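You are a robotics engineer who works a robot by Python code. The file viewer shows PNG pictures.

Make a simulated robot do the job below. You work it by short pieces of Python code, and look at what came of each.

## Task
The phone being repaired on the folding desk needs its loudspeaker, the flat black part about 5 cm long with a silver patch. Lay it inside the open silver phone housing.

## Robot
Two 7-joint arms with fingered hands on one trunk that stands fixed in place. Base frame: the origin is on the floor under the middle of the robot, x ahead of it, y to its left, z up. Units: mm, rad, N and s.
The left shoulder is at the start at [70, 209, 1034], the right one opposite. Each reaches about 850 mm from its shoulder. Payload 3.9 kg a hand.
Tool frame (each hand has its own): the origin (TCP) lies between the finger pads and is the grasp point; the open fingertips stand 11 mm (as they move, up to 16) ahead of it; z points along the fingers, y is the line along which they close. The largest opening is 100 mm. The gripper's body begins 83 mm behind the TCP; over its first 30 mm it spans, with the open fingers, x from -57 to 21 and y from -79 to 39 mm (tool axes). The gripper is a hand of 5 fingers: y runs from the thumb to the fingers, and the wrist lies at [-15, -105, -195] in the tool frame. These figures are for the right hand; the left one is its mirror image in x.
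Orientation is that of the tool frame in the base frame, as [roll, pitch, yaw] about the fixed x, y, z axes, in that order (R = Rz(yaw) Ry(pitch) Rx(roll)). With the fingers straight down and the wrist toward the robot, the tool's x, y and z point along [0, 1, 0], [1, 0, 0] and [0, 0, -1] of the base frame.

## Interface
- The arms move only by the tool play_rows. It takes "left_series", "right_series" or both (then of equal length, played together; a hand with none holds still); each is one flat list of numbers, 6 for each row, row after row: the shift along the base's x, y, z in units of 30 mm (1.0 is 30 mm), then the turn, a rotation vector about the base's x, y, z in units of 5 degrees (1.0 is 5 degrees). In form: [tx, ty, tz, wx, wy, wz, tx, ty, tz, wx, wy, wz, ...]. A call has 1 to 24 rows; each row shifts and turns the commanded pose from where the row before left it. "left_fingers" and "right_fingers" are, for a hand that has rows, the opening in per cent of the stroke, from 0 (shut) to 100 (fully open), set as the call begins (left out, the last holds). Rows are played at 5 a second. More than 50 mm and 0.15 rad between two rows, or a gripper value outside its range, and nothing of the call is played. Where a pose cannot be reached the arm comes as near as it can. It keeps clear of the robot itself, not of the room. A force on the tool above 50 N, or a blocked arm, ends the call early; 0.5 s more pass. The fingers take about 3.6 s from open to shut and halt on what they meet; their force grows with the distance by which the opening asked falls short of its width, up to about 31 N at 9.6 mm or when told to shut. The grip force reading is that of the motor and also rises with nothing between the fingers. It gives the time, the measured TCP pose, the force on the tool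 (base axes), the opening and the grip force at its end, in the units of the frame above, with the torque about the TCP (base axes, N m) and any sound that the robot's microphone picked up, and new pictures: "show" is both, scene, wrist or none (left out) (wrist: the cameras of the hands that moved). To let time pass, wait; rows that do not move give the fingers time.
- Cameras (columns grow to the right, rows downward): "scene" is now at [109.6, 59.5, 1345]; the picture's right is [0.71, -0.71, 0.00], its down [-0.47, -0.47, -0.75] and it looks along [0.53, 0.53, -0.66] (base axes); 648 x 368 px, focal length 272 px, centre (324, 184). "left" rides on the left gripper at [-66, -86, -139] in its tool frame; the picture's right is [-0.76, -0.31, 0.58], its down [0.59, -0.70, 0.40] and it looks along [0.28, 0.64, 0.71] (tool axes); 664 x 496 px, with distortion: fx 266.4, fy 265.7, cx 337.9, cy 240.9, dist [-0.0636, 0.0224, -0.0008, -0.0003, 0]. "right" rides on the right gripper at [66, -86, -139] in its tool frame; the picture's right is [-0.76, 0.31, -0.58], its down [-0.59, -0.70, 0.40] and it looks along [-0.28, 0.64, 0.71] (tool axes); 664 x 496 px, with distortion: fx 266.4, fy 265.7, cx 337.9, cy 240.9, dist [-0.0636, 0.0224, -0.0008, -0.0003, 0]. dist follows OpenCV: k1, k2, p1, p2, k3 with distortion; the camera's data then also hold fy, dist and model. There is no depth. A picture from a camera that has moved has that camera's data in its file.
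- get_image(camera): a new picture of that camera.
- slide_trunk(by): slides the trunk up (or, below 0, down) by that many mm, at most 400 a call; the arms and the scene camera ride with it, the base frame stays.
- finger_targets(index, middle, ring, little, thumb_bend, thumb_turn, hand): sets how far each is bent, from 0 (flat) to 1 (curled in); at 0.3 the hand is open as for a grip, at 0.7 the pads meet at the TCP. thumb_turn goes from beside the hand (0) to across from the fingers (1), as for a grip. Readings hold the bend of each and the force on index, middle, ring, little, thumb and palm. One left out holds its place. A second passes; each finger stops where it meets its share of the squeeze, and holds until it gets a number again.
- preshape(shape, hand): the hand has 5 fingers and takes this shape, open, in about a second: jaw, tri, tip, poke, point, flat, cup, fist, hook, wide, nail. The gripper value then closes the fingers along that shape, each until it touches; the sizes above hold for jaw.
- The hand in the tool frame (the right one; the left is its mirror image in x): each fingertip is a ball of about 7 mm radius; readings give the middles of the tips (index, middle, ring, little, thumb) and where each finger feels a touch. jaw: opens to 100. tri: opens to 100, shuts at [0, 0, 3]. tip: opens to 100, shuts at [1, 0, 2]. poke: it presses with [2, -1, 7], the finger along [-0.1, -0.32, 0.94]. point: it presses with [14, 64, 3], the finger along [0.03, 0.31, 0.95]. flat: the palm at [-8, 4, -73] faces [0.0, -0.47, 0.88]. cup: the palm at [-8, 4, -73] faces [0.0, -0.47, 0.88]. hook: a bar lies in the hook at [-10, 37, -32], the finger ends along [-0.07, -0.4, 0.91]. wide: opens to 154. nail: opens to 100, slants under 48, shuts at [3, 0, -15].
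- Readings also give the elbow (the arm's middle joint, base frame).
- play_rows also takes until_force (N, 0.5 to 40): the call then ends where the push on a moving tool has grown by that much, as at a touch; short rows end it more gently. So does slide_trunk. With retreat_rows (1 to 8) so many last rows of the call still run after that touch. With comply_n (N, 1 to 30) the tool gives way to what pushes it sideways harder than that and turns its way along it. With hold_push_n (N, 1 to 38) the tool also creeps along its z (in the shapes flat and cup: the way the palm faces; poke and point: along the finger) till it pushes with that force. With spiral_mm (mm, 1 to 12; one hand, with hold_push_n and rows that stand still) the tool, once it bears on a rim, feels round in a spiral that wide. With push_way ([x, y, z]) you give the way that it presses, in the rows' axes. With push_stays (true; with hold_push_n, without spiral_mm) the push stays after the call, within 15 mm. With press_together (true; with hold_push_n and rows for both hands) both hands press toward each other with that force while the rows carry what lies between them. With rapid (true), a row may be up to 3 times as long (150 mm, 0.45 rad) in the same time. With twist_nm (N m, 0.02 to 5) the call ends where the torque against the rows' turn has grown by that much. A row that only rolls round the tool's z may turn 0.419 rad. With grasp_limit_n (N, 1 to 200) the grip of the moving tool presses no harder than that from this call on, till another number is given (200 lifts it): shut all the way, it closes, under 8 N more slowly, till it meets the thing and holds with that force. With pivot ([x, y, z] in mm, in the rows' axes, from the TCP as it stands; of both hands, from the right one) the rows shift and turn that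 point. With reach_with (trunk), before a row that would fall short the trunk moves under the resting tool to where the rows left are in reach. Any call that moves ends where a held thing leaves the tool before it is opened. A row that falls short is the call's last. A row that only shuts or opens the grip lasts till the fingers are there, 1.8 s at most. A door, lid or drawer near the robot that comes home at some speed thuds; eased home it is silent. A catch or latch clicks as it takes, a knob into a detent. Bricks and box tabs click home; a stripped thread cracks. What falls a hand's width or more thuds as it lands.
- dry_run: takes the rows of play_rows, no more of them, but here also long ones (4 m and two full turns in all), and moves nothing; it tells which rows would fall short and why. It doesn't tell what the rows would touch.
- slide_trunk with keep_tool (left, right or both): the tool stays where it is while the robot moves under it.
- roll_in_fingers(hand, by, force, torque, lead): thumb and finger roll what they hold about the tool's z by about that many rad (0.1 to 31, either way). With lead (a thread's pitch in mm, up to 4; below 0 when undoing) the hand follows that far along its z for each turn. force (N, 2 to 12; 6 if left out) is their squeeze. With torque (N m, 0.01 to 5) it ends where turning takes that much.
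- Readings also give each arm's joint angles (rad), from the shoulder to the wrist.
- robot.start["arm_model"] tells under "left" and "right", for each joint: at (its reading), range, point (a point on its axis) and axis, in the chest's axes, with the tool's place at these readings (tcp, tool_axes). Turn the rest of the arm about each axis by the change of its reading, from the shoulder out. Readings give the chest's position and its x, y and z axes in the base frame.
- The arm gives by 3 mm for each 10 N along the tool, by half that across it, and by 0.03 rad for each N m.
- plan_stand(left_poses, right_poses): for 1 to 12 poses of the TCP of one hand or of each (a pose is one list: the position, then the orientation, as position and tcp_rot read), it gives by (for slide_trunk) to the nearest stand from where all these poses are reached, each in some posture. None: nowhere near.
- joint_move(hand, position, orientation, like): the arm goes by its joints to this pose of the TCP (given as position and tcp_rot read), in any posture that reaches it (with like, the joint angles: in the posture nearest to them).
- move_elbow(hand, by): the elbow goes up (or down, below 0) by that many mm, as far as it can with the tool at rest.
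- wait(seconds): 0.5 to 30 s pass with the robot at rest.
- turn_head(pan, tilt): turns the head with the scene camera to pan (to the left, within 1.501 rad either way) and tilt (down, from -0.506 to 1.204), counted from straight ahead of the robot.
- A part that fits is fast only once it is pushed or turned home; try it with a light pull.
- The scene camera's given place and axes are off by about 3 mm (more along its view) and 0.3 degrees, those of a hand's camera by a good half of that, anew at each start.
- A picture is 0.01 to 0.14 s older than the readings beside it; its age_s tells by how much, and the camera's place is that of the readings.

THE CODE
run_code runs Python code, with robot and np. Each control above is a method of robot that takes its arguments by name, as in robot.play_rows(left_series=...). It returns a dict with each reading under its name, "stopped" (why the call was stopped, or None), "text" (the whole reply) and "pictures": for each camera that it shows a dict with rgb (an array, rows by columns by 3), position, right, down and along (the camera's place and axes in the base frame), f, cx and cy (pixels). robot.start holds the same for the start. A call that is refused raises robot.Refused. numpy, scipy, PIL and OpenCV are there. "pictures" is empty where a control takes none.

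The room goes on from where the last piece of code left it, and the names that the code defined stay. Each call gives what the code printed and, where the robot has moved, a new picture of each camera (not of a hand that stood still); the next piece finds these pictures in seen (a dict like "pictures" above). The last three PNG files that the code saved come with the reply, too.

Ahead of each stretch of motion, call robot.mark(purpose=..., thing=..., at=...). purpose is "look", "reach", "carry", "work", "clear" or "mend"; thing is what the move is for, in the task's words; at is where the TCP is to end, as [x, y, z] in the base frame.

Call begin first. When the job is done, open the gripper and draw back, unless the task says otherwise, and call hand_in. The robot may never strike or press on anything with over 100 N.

Request:
begin()

```text
The code runs in /workdir/runs/start0.
time_s: 0.0
left_position: [365.3, 474.0, 909.9]
left_tcp_rot: [-3.141, -0.002, 2.06]
left_contact_force: [0.2, -0.1, -0.5]
left_wrist_torque: [-0.02, -0.01, 0.01]
left_gripper_width: 100.0
left_finger_force: 0.1
left_shape: jaw
left_bend: [0.3, 0.3, 0.3, 0.3, 0.3, 0.98]
left_finger forces: [0.0, 0.0, 0.0, 0.0, 0.1, 0.1]
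left_fingertips: [[-6.3, 54.7, 0.5], [10.5, 57.1, 3.9], [27.5, 58.1, -0.3], [43.6, 54.3, -20.1], [-0.8, -57.9, 3.1]]
left_joint angles: [2.676, -0.278, -1.072, 2.309, -1.857, 0.846, 1.395]
left_elbow: [209.6, 154.0, 1283.1]
right_position: [498.4, 0.1, 917.2]
right_tcp_rot: [3.139, 0.0, 2.058]
right_contact_force: [0.7, 0.2, 0.5]
right_wrist_torque: [0.0, 0.0, 0.01]
right_gripper_width: 99.9
right_finger_force: 0.0
right_shape: jaw
right_bend: [0.3, 0.3, 0.3, 0.3, 0.3, 0.98]
right_finger forces: [0.0, 0.1, 0.0, 0.0, 0.1, 0.0]
right_fingertips: [[6.3, 55.9, -0.2], [-10.8, 57.3, 4.7], [-28.0, 56.8, 0.5], [-43.7, 52.9, -21.0], [-0.8, -58.5, 2.8]]
right_joint angles: [2.958, -0.19, 0.347, 2.037, 0.712, -0.307, -0.56]
right_elbow: [150.2, -145.7, 1306.1]
trunk travel left (down, up): [-676.0, 164.0]
chest position: [0.1, -0.0, 1034.1]
chest axes: [[1.0, 0.0, 0.0], [0.0, 1.0, 0.0], [0.0, 0.0, 1.0]]
head pan, tilt: [0.785, 0.719]
at 0 s; pictures: scene, right, left
```

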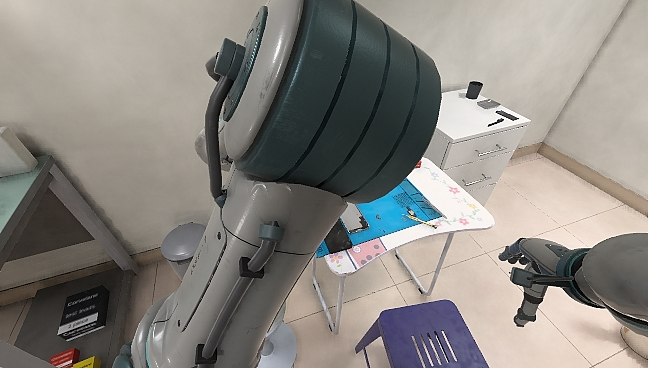

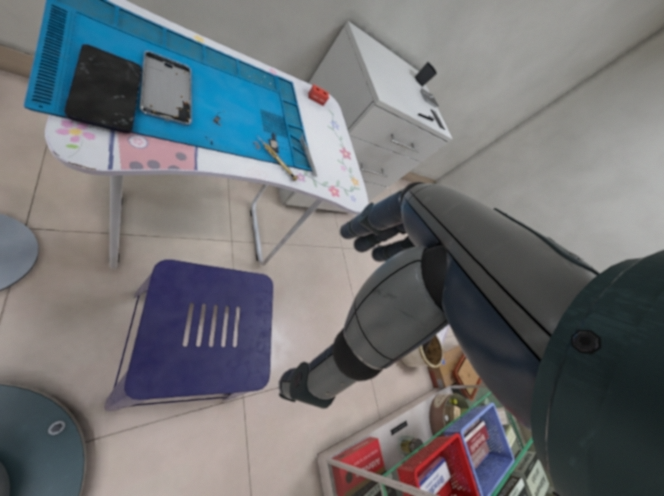

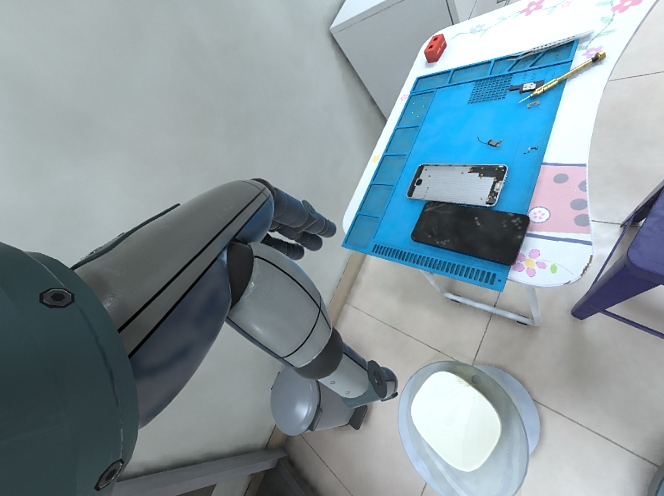

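```python
from PIL import Image
import cv2
S=robot.start
print(S.keys())
P=S['pictures']
for k,v in P.items():
    print(k,{a:(np.round(b,4) if not isinstance(b,str) else b) for a,b in v.items() if a!='rgb'})
print(S['arm_model'])
def crop(p,box,s,name):
    im=Image.fromarray(p['rgb']).crop(box); im=im.resize((int(im.width*s),int(im.height*s)),Image.BICUBIC); im.save(name)
crop(P['left'],(390,10,630,290),4,'a.png')
crop(P['right'],(20,0,380,220),3,'b.png')
crop(P['scene'],(300,140,510,290),5,'c.png')
```

```text
dict_keys(['stopped', 'text', 'time_s', 'left_position', 'left_tcp_rot', 'left_contact_force', 'left_wrist_torque', 'left_gripper_width', 'left_finger_force', 'left_shape', 'left_bend', 'left_finger forces', 'left_fingertips', 'left_joint angles', 'left_elbow', 'right_position', 'right_tcp_rot', 'right_contact_force', 'right_wrist_torque', 'right_gripper_width', 'right_finger_force', 'right_shape', 'right_bend', 'right_finger forces', 'right_fingertips', 'right_joint angles', 'right_elbow', 'trunk travel left (down, up)', 'chest position', 'chest axes', 'head pan, tilt', 'pictures', 'arm_model'])
scene {'position': array([ 109.6,   59.5, 1345. ]), 'right': array([ 0.7069, -0.7073,  0.    ]), 'down': array([-0.4659, -0.4657, -0.7524]), 'along': array([ 0.5321,  0.5318, -0.6588]), 'f': np.float64(272.4), 'cx': np.float64(324.0), 'cy': np.float64(184.0), 'age_s': np.float64(0.098)}
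right {'position': array([ 393.4,   17.3, 1055. ]), 'right': array([ 0.6267, -0.5248,  0.576 ]), 'down': array([-0.3445, -0.8497, -0.3994]), 'along': array([ 0.6989,  0.0519, -0.7133]), 'f': np.float64(266.4), 'cx': np.float64(337.9), 'cy': np.float64(240.9), 'fy': np.float64(265.7), 'dist': array([-0.0636,  0.0224, -0.0008, -0.0003,  0.    ]), 'model': 'radial', 'age_s': np.float64(0.127)}
left {'position': array([ 322. ,  375.7, 1049.5]), 'right': array([ 0.0836, -0.8134, -0.5757]), 'down': array([-0.8977,  0.1894, -0.3979]), 'along': array([ 0.4327,  0.5501, -0.7143]), 'f': np.float64(266.4), 'cx': np.float64(337.9), 'cy': np.float64(240.9), 'fy': np.float64(265.7), 'dist': array([-0.0636,  0.0224, -0.0008, -0.0003,  0.    ]), 'model': 'radial', 'age_s': np.float64(0.094)}
{'left': {'at': [2.67576, -0.27838, -1.07128, 2.30959, -1.85686, 0.84718, 1.39469], 'range': [[-1.15192, 2.96706], [-0.40143, 2.56563], [-2.56563, 2.56563], [0.03491, 2.51327], [-2.86234, 2.86234], [-2.86234, 2.86234], [-3.00197, 3.00197]], 'point': [[70.0, 139.5, 0.0], [70.0, 208.7, 0.0], [107.3, 185.0, 74.3], [210.4, 154.6, 247.5], [241.9, 252.7, 204.1], [266.1, 438.0, 71.6], [295.3, 453.5, 27.7]], 'axis': [[0.0, -1.0, 0.0], [-0.8934, 0.0, 0.4492], [-0.4319, 0.2748, -0.859], [-0.7252, 0.4605, 0.5119], [-0.1056, -0.809, 0.5782], [-0.7953, -0.5955, -0.1135], [-0.5311, -0.2827, 0.7987]], 'slides': [False, False, False, False, False, False, False], 'tcp': [366.0, 474.1, -123.4], 'tool_axes': [[-0.4701, 0.8826, -0.0002], [0.8826, 0.4701, -0.0001], [0.0, -0.0003, -1.0]]}, 'right': {'at': [2.95868, -0.18972, 0.34697, 2.0361, 0.71227, -0.30735, -0.5606], 'range': [[-1.15192, 2.96706], [-0.40143, 2.56563], [-2.56563, 2.56563], [0.03491, 2.51327], [-2.86234, 2.86234], [-2.86234, 2.86234], [-3.00197, 3.00197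]], 'point': [[70.0, -139.5, 0.0], [70.0, -208.8, 0.0], [85.4, -192.5, 83.5], [148.6, -144.5, 271.3], [244.8, -112.0, 224.5], [413.4, -63.0, 77.3], [442.6, -47.5, 33.5]], 'axis': [[0.0, -1.0, 0.0], [0.9833, 0.0, -0.1819], [0.1787, 0.1885, 0.9657], [-0.3666, 0.9236, -0.1125], [0.7358, 0.2138, -0.6425], [0.286, -0.6785, -0.6767], [0.5325, 0.2829, -0.7978]], 'slides': [False, False, False, False, False, False, False], 'tcp': [499.5, -0.3, -117.5], 'tool_axes': [[-0.4691, 0.8831, 0.0001], [0.8831, 0.4691, 0.0014], [0.0012, 0.0007, -1.0]]}}
at 0 s; pictures: a.png, b.png, c.png
```

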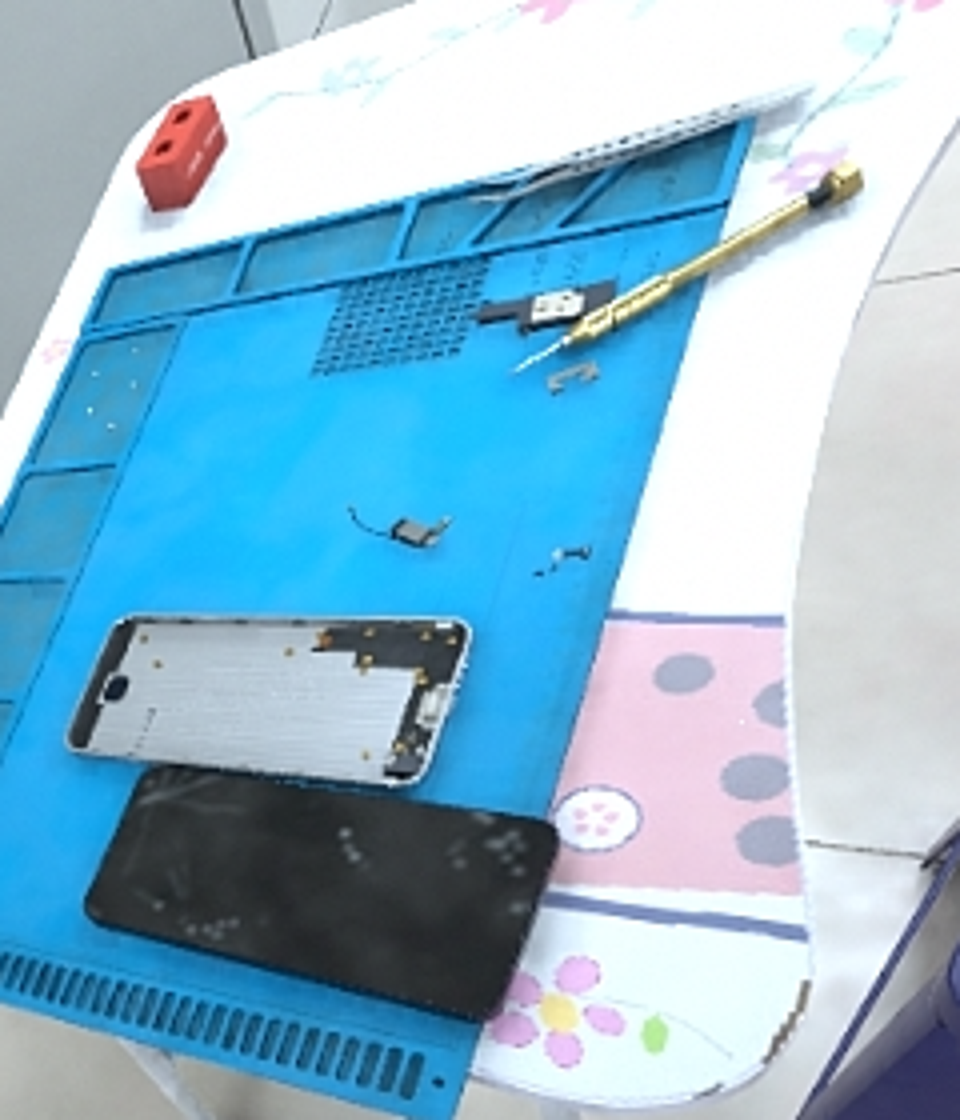

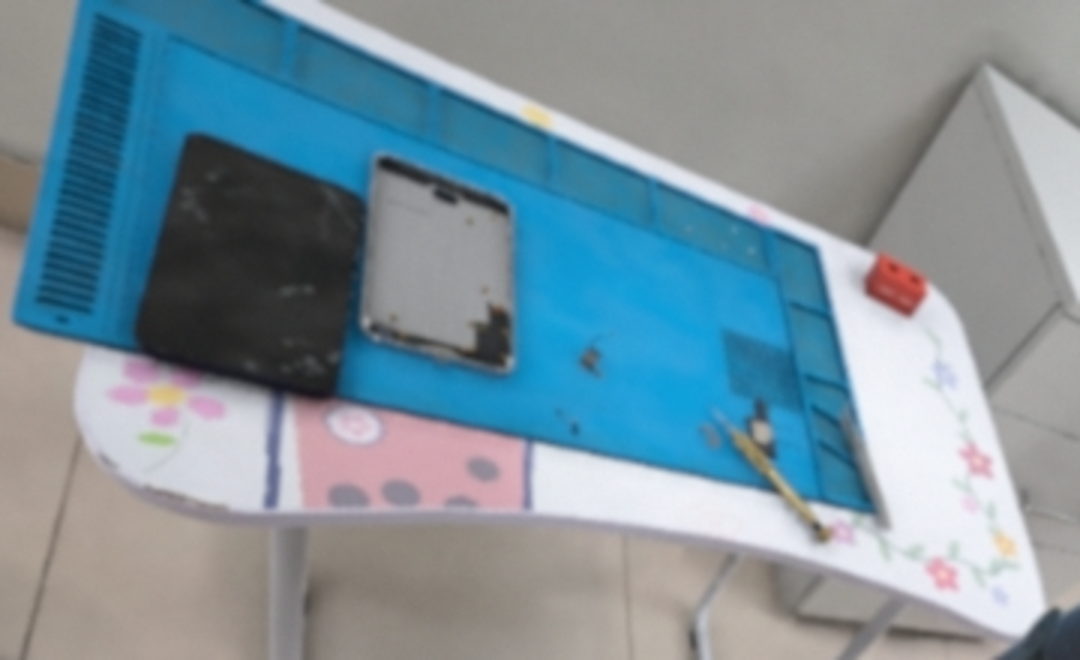

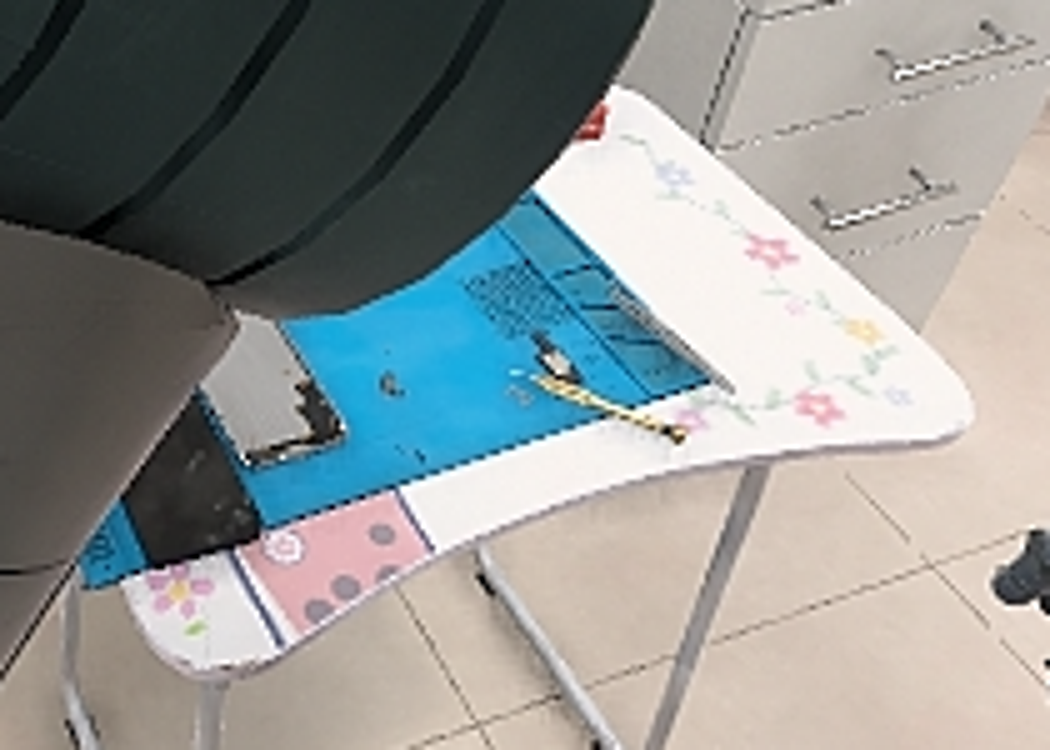

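```python
from scipy.spatial.transform import Rotation as Rot
def Kd(p):
    K=np.array([[p['f'],0,p['cx']],[0,p.get('fy',p['f']),p['cy']],[0,0,1.]])
    d=np.array(p.get('dist',[0,0,0,0,0]),float)
    return K,d
def Rc(p): return np.array([p['right'],p['down'],p['along']],float).T
def ray(p,uv):
    K,d=Kd(p)
    n=cv2.undistortPointsIter(np.array([[uv]],float),K,d,None,None,(cv2.TERM_CRITERIA_COUNT|cv2.TERM_CRITERIA_EPS,50,1e-9))[0,0]
    v=Rc(p)@np.array([n[0],n[1],1.]); return np.array(p['position'],float),v/np.linalg.norm(v)
def proj(p,X):
    X=np.atleast_2d(np.array(X,float)); K,d=Kd(p)
    c=(X-np.array(p['position']))@Rc(p)
    return cv2.projectPoints(c,np.zeros(3),np.zeros(3),K,d)[0][:,0]
def tri(obs):
    A=np.zeros((3,3));b=np.zeros(3)
    for p,uv in obs:
        o,v=ray(p,uv);M=np.eye(3)-np.outer(v,v);A+=M;b+=M@o
    X=np.linalg.solve(A,b)
    return X,[np.round(proj(p,X)[0]-uv,1) for p,uv in obs]
def onz(p,uv,z):
    o,v=ray(p,uv);return o+v*(z-o[2])/v[2]
L=lambda x,y:(P['left'],(390+x/4-.5,10+y/4-.5))
Rr=lambda x,y:(P['right'],(20+x/3-.5,y/3-.5))
Sc=lambda x,y:(P['scene'],(300+x/5-.5,140+y/5-.5))
pts={'patch':[L(557,306),Rr(762,432),Sc(555,362)],
'sd_end':[L(846,182),Rr(822,534),Sc(676,435)],
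'sd_tip':[L(516,371),Rr(716,413),Sc(513,373)],
'flower':[L(561,1012),Rr(165,396),Sc(178,590)],
'circle':[L(597,818),Rr(352,425),Sc(283,547)],
'vib':[L(413,532),Rr(590,359),Sc(390,383)],
'matcorner':[L(755,120),Rr(872,510),Sc(720,380)],
'pinkc':[L(610,612),Rr(530,441),Sc(397,489)],
'spk_tip':[L(478,314),Rr(760,401),Sc(537,334)],
'camhole':[L(116,688),Rr(445,193)],
'bracket':[L(572,376),Rr(711,435),Sc(519,395)],
}
for k,o in pts.items():
    X,e=tri(o);print(k,np.round(X,1),e)
```

```text
patch [777.4 301.3 652.7] [array([-0.5,  0.8]), array([-0.4, -0.8]), array([0.7, 0.3])]
sd_end [773.  210.8 656.2] [array([0. , 1.3]), array([ 0.2, -0.8]), array([0.4, 0.1])]
sd_tip [751.2 320.5 650.3] [array([0.5, 0.7]), array([0.1, 0.1]), array([ 0. , -0.4])]
flower [464.9 364.1 644.9] [array([-0.9,  1.1]), array([-0.7, -0.6]), array([0.9, 0.1])]
circle [532.6 339.7 645.8] [array([-0.4,  1.5]), array([-0.3, -0.6]), array([ 0.8, -0.1])]
vib [683.3 372.8 649.7] [array([-0.1,  0.8]), array([ 0.1, -0.6]), array([0.4, 0.1])]
matcorner [838.2 219.  651.4] [array([ 1. , -0.6]), array([1.8, 0.4]), array([-1.6,  0.2])]
pinkc [617.2 317.4 646.2] [array([-0.1,  1. ]), array([-0.3, -0.3]), array([ 0.5, -0.2])]
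spk_tip [793.4 327.3 651.6] [array([0.1, 0.7]), array([-0. , -0.3]), array([ 0.2, -0.1])]
camhole [650.8 504.7 651. ] [array([0., 0.]), array([ 0., -0.])]
bracket [736.3 304.2 650.6] [array([-0.1,  0.8]), array([-0.3, -0.4]), array([ 0.5, -0. ])]
at 0 s; pictures: none, as the robot has not moved
```

```python
from PIL import ImageDraw
def ortho(p,x0,x1,y0,y1,z,s,name=None,grid=20,marks=()):
    # image: right=+x, up=+y
    xs=np.arange(x0,x1,1/s);ys=np.arange(y1,y0,-1/s)
    G=np.stack([*np.meshgrid(xs,ys),np.full((len(ys),len(xs)),z)],-1)
    uv=proj(p,G.reshape(-1,3)).reshape(len(ys),len(xs),2).astype(np.float32)
    im=Image.fromarray(cv2.remap(np.ascontiguousarray(p['rgb']),uv[...,0],uv[...,1],cv2.INTER_CUBIC))
    d=ImageDraw.Draw(im,'RGBA')
    for x in range(int(np.ceil(x0/grid)*grid),int(x1),grid):
        d.line([((x-x0)*s,0),((x-x0)*s,im.height)],fill=(255,255,0,70));d.text(((x-x0)*s+2,2),str(x),fill=(255,0,0,255))
    for y in range(int(np.ceil(y0/grid)*grid),int(y1),grid):
        d.line([(0,(y1-y)*s),(im.width,(y1-y)*s)],fill=(255,255,0,70));d.text((2,(y1-y)*s+2),str(y),fill=(255,0,0,255))
    for m in marks:
        r=(m[2] if len(m)>2 else 1)*s;u=(m[0]-x0)*s;v=(y1-m[1])*s
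        d.ellipse([u-r,v-r,u+r,v+r],outline=(255,0,255,255))
    if name: im.save(name)
    return im
ortho(P['left'],440,940,160,620,650,2,'a.png',50)
ortho(P['left'],710,850,200,360,652,6,'b.png')
a=ortho(P['right'],710,850,200,360,652,4);b=ortho(P['scene'],710,850,200,360,652,4)
Image.fromarray(np.hstack([np.array(a),np.array(b)])).save('c.png')
```

```text
at 0 s; pictures: a.png, b.png, c.png
```

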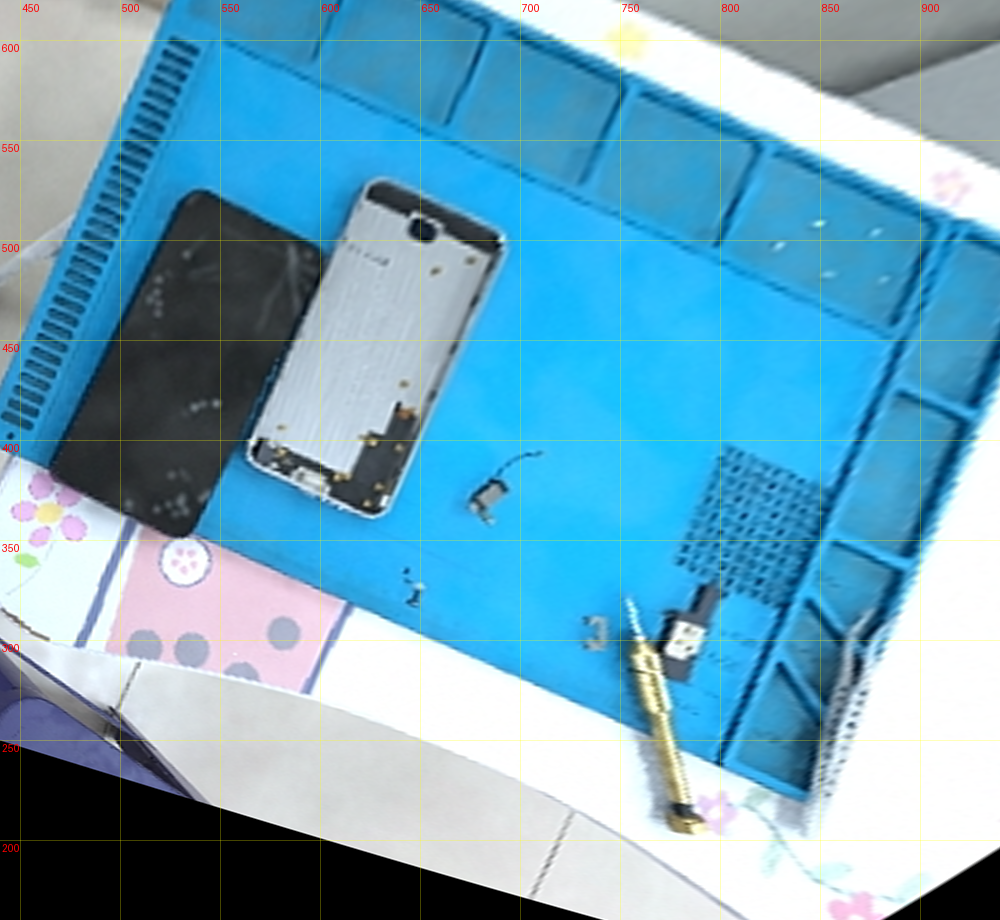

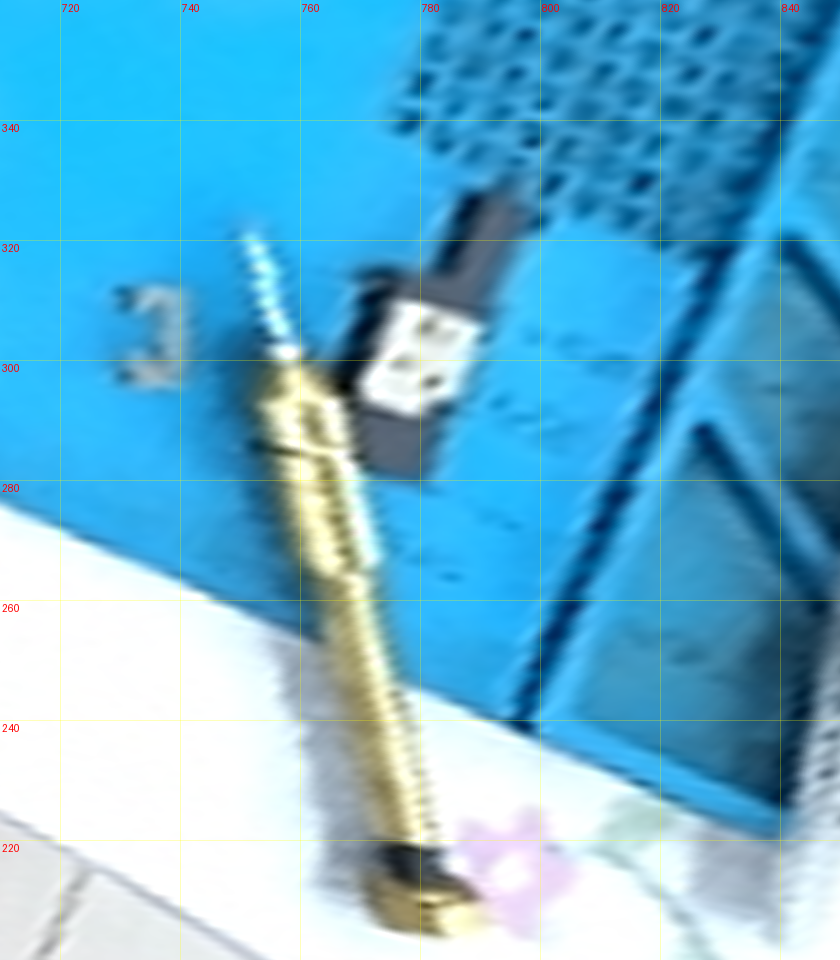

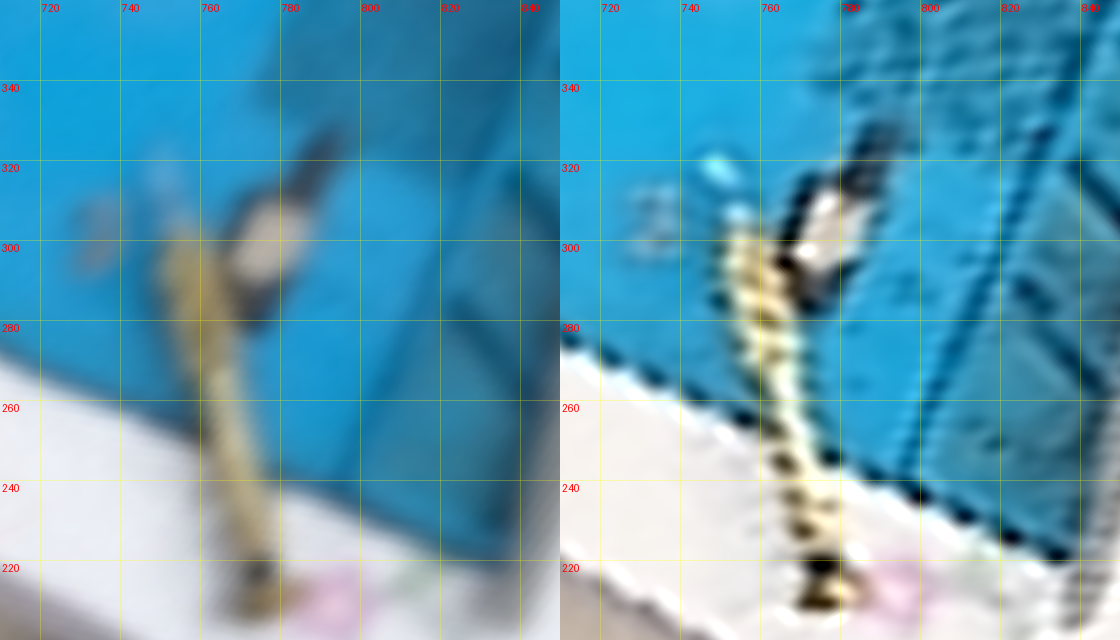

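```python
yaw=1.18
poses=[[780,305,740,np.pi,0,yaw],[780,305,640,np.pi,0,yaw],[627,452,720,np.pi,0,yaw],[627,452,645,np.pi,0,yaw]]
print(robot.plan_stand(left_poses=poses)['text'])
def Rm(rpy): return Rot.from_euler('xyz',rpy)
def rows_to(p0,r0,p1,r1,n,ease=False):
    dp=(np.array(p1,float)-np.array(p0,float))/30
    dw=(Rm(r1)*Rm(r0).inv()).as_rotvec()/np.radians(5)
    if ease:
        t=np.linspace(0,1,n+1);w=np.diff(0.5*t+0.5*(3*t**2-2*t**3))
    else: w=np.full(n,1/n)
    return [float(x) for k in w for x in np.r_[dp*k,dw*k]]
r=rows_to(S['left_position'],S['left_tcp_rot'],poses[0][:3],poses[0][3:],14)+rows_to(poses[0][:3],poses[0][3:],poses[1][:3],poses[1][3:],4)
print(robot.dry_run(left_series=r)['text'])
```

```text
by: None
left hand would fall short: row 14, 15, 16, 17, 18 (row 14: the arm is stretched; short by 18.0 mm and 0.035 rad; no clear posture reaches the last pose from here; with reach_with the robot looks for a place from which the rows are in reach)
left fingertips at the last pose, as now bent (base frame): [[829.0, 278.0, 641.0], [837.0, 293.0, 637.0], [845.0, 309.0, 641.0], [847.0, 324.0, 662.0], [727.0, 327.0, 638.0]]
at 0 s; pictures: scene
```

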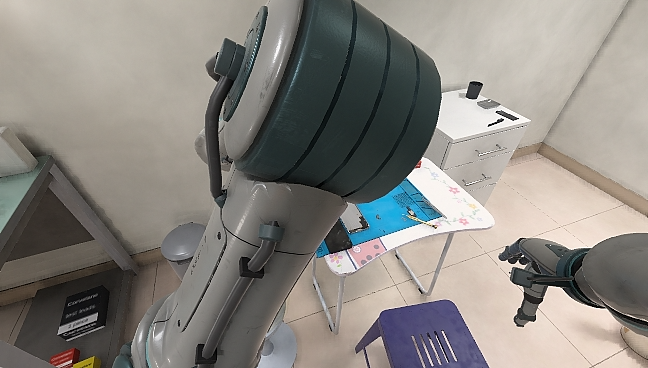

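```python
from scipy.optimize import least_squares
AM=S['arm_model']
def fk(q,h='left',full=False):
    m=AM[h];R=np.eye(3);t=np.zeros(3);pts=[]
    for i in range(7):
        a=np.array(m['axis'][i]);a=a/np.linalg.norm(a);p=np.array(m['point'][i])
        pts.append(R@p+t)
        Ri=Rot.from_rotvec(a*(q[i]-m['at'][i])).as_matrix()
        t=R@(p-Ri@p)+t;R=R@Ri
    T=R@np.array(m['tcp'])+t;A=R@np.array(m['tool_axes']).T
    return (T,A,np.array(pts)) if full else (T,A)
q0=np.array(AM['left']['at'])
for e in [0.035,0.1,0.2,0.3,0.4,0.5,0.6,0.8,1.0]:
    q=q0.copy();q[3]=e;T,A,pp=fk(q,full=True);print(e,np.linalg.norm(pp[5]-pp[1]))
T,A,pp=fk(q0,full=True);wt=A.T@(pp[5]-T);print(wt)
for yw in [1.0,1.18,1.3,1.57,1.8]:
    w=np.array([780,305,640])+Rm([np.pi,0,yw]).apply(wt)
    print(yw,w,np.hypot(w[0]-70,w[1]-208.7))
for ps in poses: print(ps,robot.plan_stand(left_poses=[ps])['text'])
for tilt in [0.03,0.06,0.1,0.15,0.2,0.3]:
    R=Rm([np.pi,0,yaw])*Rot.from_rotvec([-tilt,0,0])
    w=np.array([780,305,640])+R.apply(wt)
    print(tilt,np.round(R.apply([0,0,1]),2),np.round(w),np.hypot(w[0]-70,w[1]-208.7),robot.plan_stand(left_poses=[[780,305,640,*R.as_euler('xyz')]])['text'])
    R=Rm([np.pi,0,yaw])*Rot.from_rotvec([0,tilt,0])
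    w=np.array([780,305,640])+R.apply(wt)
    print(' about y',tilt,np.round(R.apply([0,0,1]),2),np.round(w),np.hypot(w[0]-70,w[1]-208.7),robot.plan_stand(left_poses=[[780,305,640,*R.as_euler('xyz')]])['text'])
```

```text
0.035 625.9290688887961
0.1 627.1764897335821
0.2 627.8096705353976
0.3 626.8830340403151
0.4 624.3989380828957
0.5 620.3637046951698
0.6 614.7876074498735
0.8 599.0735438588707
1.0 577.4170136577717
[  15.06213 -105.16185 -194.98917]
1.0 [699.64745809 374.49353541 834.98917   ] 651.1093747276337
1.18 [688.50426044 358.9852952  834.98917   ] 636.5007385181223
1.3 [682.69954077 347.64391034 834.98917   ] 628.2564265342337
1.57 [674.85017772 320.14586841 834.98917   ] 615.031640710011
1.8 [674.16623403 295.77522701 834.98917   ] 610.4088248905807
[780, 305, 740, 3.141592653589793, 0, 1.18] by: None
[780, 305, 640, 3.141592653589793, 0, 1.18] by: None
[627, 452, 720, 3.141592653589793, 0, 1.18] by: -100.0
[627, 452, 645, 3.141592653589793, 0, 1.18] by: -200.0
0.03 [ 0.03 -0.01 -1.  ] [683. 361. 832.] 631.8193345262412 by: None
 about y 0.03 [ 0.01  0.03 -1.  ] [686. 354. 835.] 633.0726413202417 by: None
0.06 [ 0.06 -0.02 -1.  ] [678. 363. 828.] 627.2367497526917 by: None
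 about y 0.06 [ 0.02  0.06 -1.  ] [684. 348. 836.] 629.6755603103018 by: None
0.1 [ 0.09 -0.04 -1.  ] [671. 366. 824.] 621.2864480392757 by: None
 about y 0.1 [ 0.04  0.09 -1.  ] [681. 341. 836.] 625.2008220159565 by: None
0.15 [ 0.14 -0.06 -0.99] [663. 370. 817.] 614.1165070137685 by: None
 about y 0.15 [ 0.06  0.14 -0.99] [677. 332. 835.] 619.7072487320838 by: None
0.2 [ 0.18 -0.08 -0.98] [655. 373. 810.] 607.2576841913485 by: None
 about y 0.2 [ 0.08  0.18 -0.98] [674. 323. 834.] 614.339265253377 by: None
0.3 [ 0.27 -0.11 -0.96] [640. 379. 795.] 594.5249465199732 by: -200.0
 about y 0.3 [ 0.11  0.27 -0.96] [666. 305. 831.] 604.0373592552611 by: None
at 0 s; pictures: scene
```

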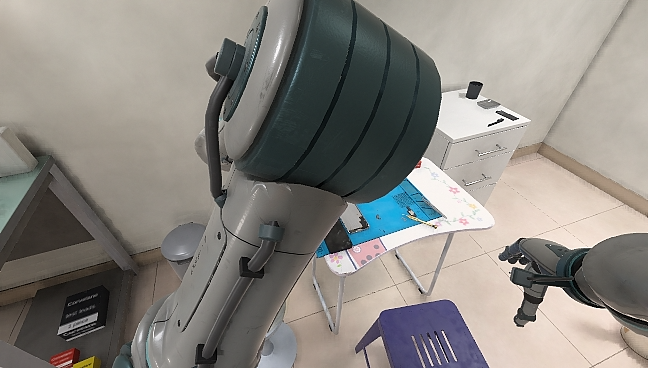

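```python
def Rt(yw,tx,ty): return Rm([np.pi,0,yw])*Rot.from_rotvec([0,ty,0])*Rot.from_rotvec([-tx,0,0])
for yw,tx,ty in [(1.18,0.1,0),(1.18,0.15,0),(1.18,0.2,0),(1.18,0.25,0),(1.18,0.3,0),(1.18,0,0.2),(1.18,0,0.3),(1.18,0,0.4),(1.18,0.1,0.2),(1.18,0.1,0.3),(1.3,0.05,0.2),(1.3,0.1,0.1)]:
    R=Rt(yw,tx,ty);p=[780,305,850]
    w=np.array(p)+R.apply(wt)
    r=rows_to(S['left_position'],S['left_tcp_rot'],p,R.as_euler('xyz'),16)
    print(yw,tx,ty,round(np.linalg.norm(w-[70,208.7,1034])),robot.dry_run(left_series=r)['text'].split('\n')[0])
```

```text
1.18 0.1 0 621 every row is in reach
1.18 0.15 0 614 every row is in reach
1.18 0.2 0 607 every row is in reach
1.18 0.25 0 601 every row is in reach
1.18 0.3 0 595 every row is in reach
1.18 0 0.2 614 every row is in reach
1.18 0 0.3 604 every row is in reach
1.18 0 0.4 594 every row is in reach
1.18 0.1 0.2 600 every row is in reach
1.18 0.1 0.3 590 every row is in reach
1.3 0.05 0.2 603 every row is in reach
1.3 0.1 0.1 603 every row is in reach
at 0 s; pictures: scene
```

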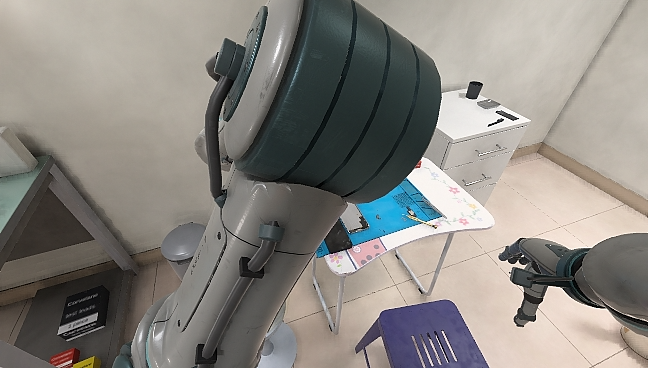

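```python
print(tri([(P['scene'],(381,312)),(P['right'],(159,262))]),tri([(P['scene'],(452,300)),(P['right'],(271,276))]))
Rg=Rt(1.2,0.03,0.26)
pre=np.array([780,305,645])-Rg.apply([0,0,1])*80
print(pre,Rg.as_matrix())
r=rows_to(S['left_position'],S['left_tcp_rot'],pre+[0,0,190],Rg.as_euler('xyz'),14,True)
print(robot.dry_run(left_series=r)['text'])
print(np.linalg.norm(np.array([780,305,640])+Rg.apply(wt)-[70,208.7,844]))
```

```text
(array([525.0841113 , 206.94106855, 430.30277439]), [array([0.2, 0.6]), array([ 0.1, -0.9])]) (array([721.11772343,  62.66424017, 448.30799432]), [array([-0.4, -0.8]), array([-0.1,  1. ])])
[770.31438453 286.70942364 722.27641082] [[ 0.3501789   0.92882547  0.12107019]
 [ 0.90071323 -0.3693819   0.2286322 ]
 [ 0.25708055  0.02898735 -0.96595514]]
every row is in reach
left fingertips at the last pose, as now bent (base frame): [[820.0, 261.0, 913.0], [828.0, 277.0, 914.0], [835.0, 291.0, 922.0], [834.0, 301.0, 946.0], [718.0, 309.0, 909.0]]
603.2306308142407
at 0 s; pictures: scene
```

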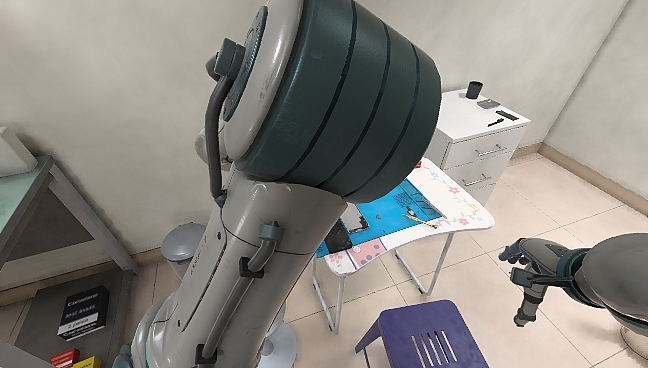

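```python
robot.mark(purpose='reach',thing='loudspeaker',at=[float(x) for x in pre])
a=robot.preshape(shape='nail',hand='left');print(a['left_fingertips'])
a=robot.play_rows(left_series=r,left_fingers=26,show='both');print(a['text'])
V1=a['pictures']
```

```text
[[-0.9, 54.8, 0.2], [9.4, -10.2, -28.6], [24.0, -14.6, -35.3], [35.3, -13.3, -40.8], [-0.8, -57.9, 3.1]]
time_s: 4.3
left_position: [768.6, 288.4, 912.5]
left_tcp_rot: [3.112, -0.257, 1.198]
left_contact_force: [0.6, 0.4, -1.0]
left_wrist_torque: [-0.01, 0.04, -0.03]
left_gripper_width: 25.8
left_finger_force: 0.1
left_shape: nail
left_bend: [0.71, 0.91, 0.93, 0.96, 0.48, 1.0]
left_finger forces: [0.1, 0.1, 0.1, 0.0, 0.0, 0.1]
left_fingertips: [[-1.9, 20.1, -14.0], [9.0, -11.2, -33.2], [24.4, -17.2, -39.8], [32.8, -15.8, -48.8], [-3.4, -21.3, -14.9]]
left_joint angles: [2.04, -0.145, -0.682, 0.853, -2.267, 0.887, 1.831]
left_elbow: [335.7, 186.1, 1145.2]
right_position: [498.1, 0.2, 917.4]
right_tcp_rot: [3.139, 0.0, 2.058]
right_contact_force: [0.4, -0.4, -0.3]
right_wrist_torque: [-0.01, 0.01, -0.02]
right_gripper_width: 99.9
right_finger_force: 0.2
right_shape: jaw
right_bend: [0.3, 0.3, 0.3, 0.3, 0.3, 0.98]
right_finger forces: [0.1, 0.1, 0.1, 0.1, 0.1, 0.1]
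right_fingertips: [[6.3, 55.9, -0.2], [-10.8, 57.3, 4.7], [-28.0, 56.8, 0.5], [-43.7, 52.9, -21.0], [-0.8, -58.5, 2.8]]
right_joint angles: [2.957, -0.188, 0.347, 2.037, 0.712, -0.304, -0.562]
right_elbow: [145.9, -146.2, 1307.3]
left joints allow a turn about the tool's z of: [0.349, -0.349]
trunk travel left (down, up): [-676.0, 164.0]
chest position: [-0.8, 0.2, 1035.4]
chest axes: [[1.0, 0.0, 0.0003], [0.0, 1.0, 0.0], [-0.0003, 0.0, 1.0]]
head pan, tilt: [0.785, 0.719]
at 4 s; pictures: scene, left
```

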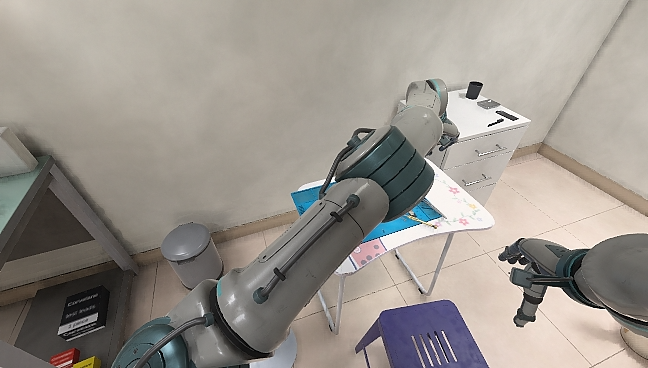

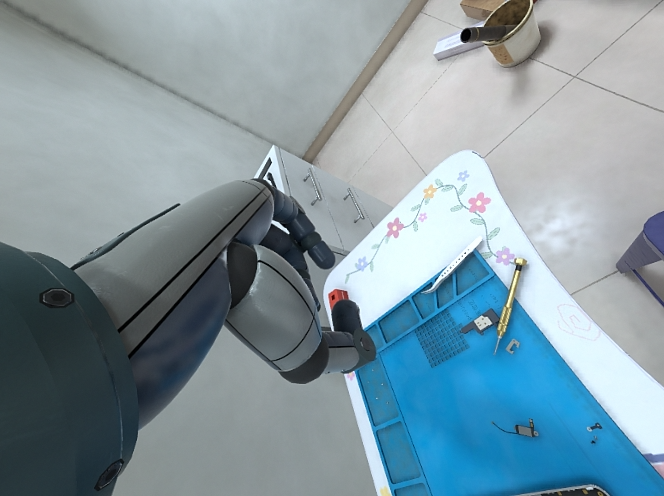

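```python
robot.mark(purpose='reach',thing='loudspeaker',at=[769,288,712])
a=robot.slide_trunk(by=-200);print(a['text'])
V2=robot.get_image(camera='left')['pictures']
u=proj(V2['left'],[778,301,652])[0];print(u)
bx=(int(u[0]-90),int(u[1]-90),int(u[0]+90),int(u[1]+90));print(bx)
crop(V2['left'],bx,6,'a.png')
ortho(V2['left'],720,830,250,350,652,9,'b.png',10)
u1=proj(V1['left'],[778,301,652])[0];bx1=(int(u1[0]-50),int(u1[1]-50),int(u1[0]+50),int(u1[1]+50));print(bx1)
crop(V1['left'],bx1,10,'c.png')
```

```text
time_s: 7.3
left_position: [769.1, 288.0, 712.1]
left_tcp_rot: [3.108, -0.258, 1.2]
left_contact_force: [0.3, -0.9, 0.5]
left_wrist_torque: [0.02, -0.03, 0.01]
left_gripper_width: 25.8
left_finger_force: 0.0
left_shape: nail
left_bend: [0.71, 0.91, 0.93, 0.96, 0.48, 1.0]
left_finger forces: [0.0, 0.1, 0.0, 0.0, 0.0, 0.0]
left_fingertips: [[-1.9, 20.1, -14.0], [9.0, -11.2, -33.2], [24.4, -17.2, -39.8], [32.8, -15.8, -48.8], [-3.4, -21.3, -14.9]]
left_joint angles: [2.047, -0.143, -0.672, 0.857, -2.272, 0.878, 1.833]
left_elbow: [334.2, 184.4, 946.8]
right_position: [499.5, -1.0, 718.7]
right_tcp_rot: [3.139, 0.0, 2.058]
right_contact_force: [0.0, -1.2, 0.0]
right_wrist_torque: [0.02, 0.04, 0.0]
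right_gripper_width: 99.9
right_finger_force: 0.0
right_shape: jaw
right_bend: [0.3, 0.3, 0.3, 0.3, 0.3, 0.98]
right_finger forces: [0.0, 0.0, 0.1, 0.1, 0.0, 0.1]
right_fingertips: [[6.3, 55.9, -0.2], [-10.8, 57.3, 4.7], [-28.0, 56.8, 0.5], [-43.7, 52.9, -21.0], [-0.8, -58.5, 2.8]]
right_joint angles: [2.96, -0.19, 0.347, 2.037, 0.71, -0.307, -0.559]
right_elbow: [148.2, -145.6, 1103.8]
trunk travel left (down, up): [-476.0, 364.0]
chest position: [0.9, 1.5, 835.2]
chest axes: [[1.0, 0.0, 0.0], [0.0, 1.0, 0.0], [0.0, 0.0, 1.0]]
head pan, tilt: [0.785, 0.719]
[388.3694014  310.46471968]
(298, 220, 478, 400)
(435, 272, 535, 372)
at 7 s; pictures: scene, right, left, a.png, b.png, c.png
```

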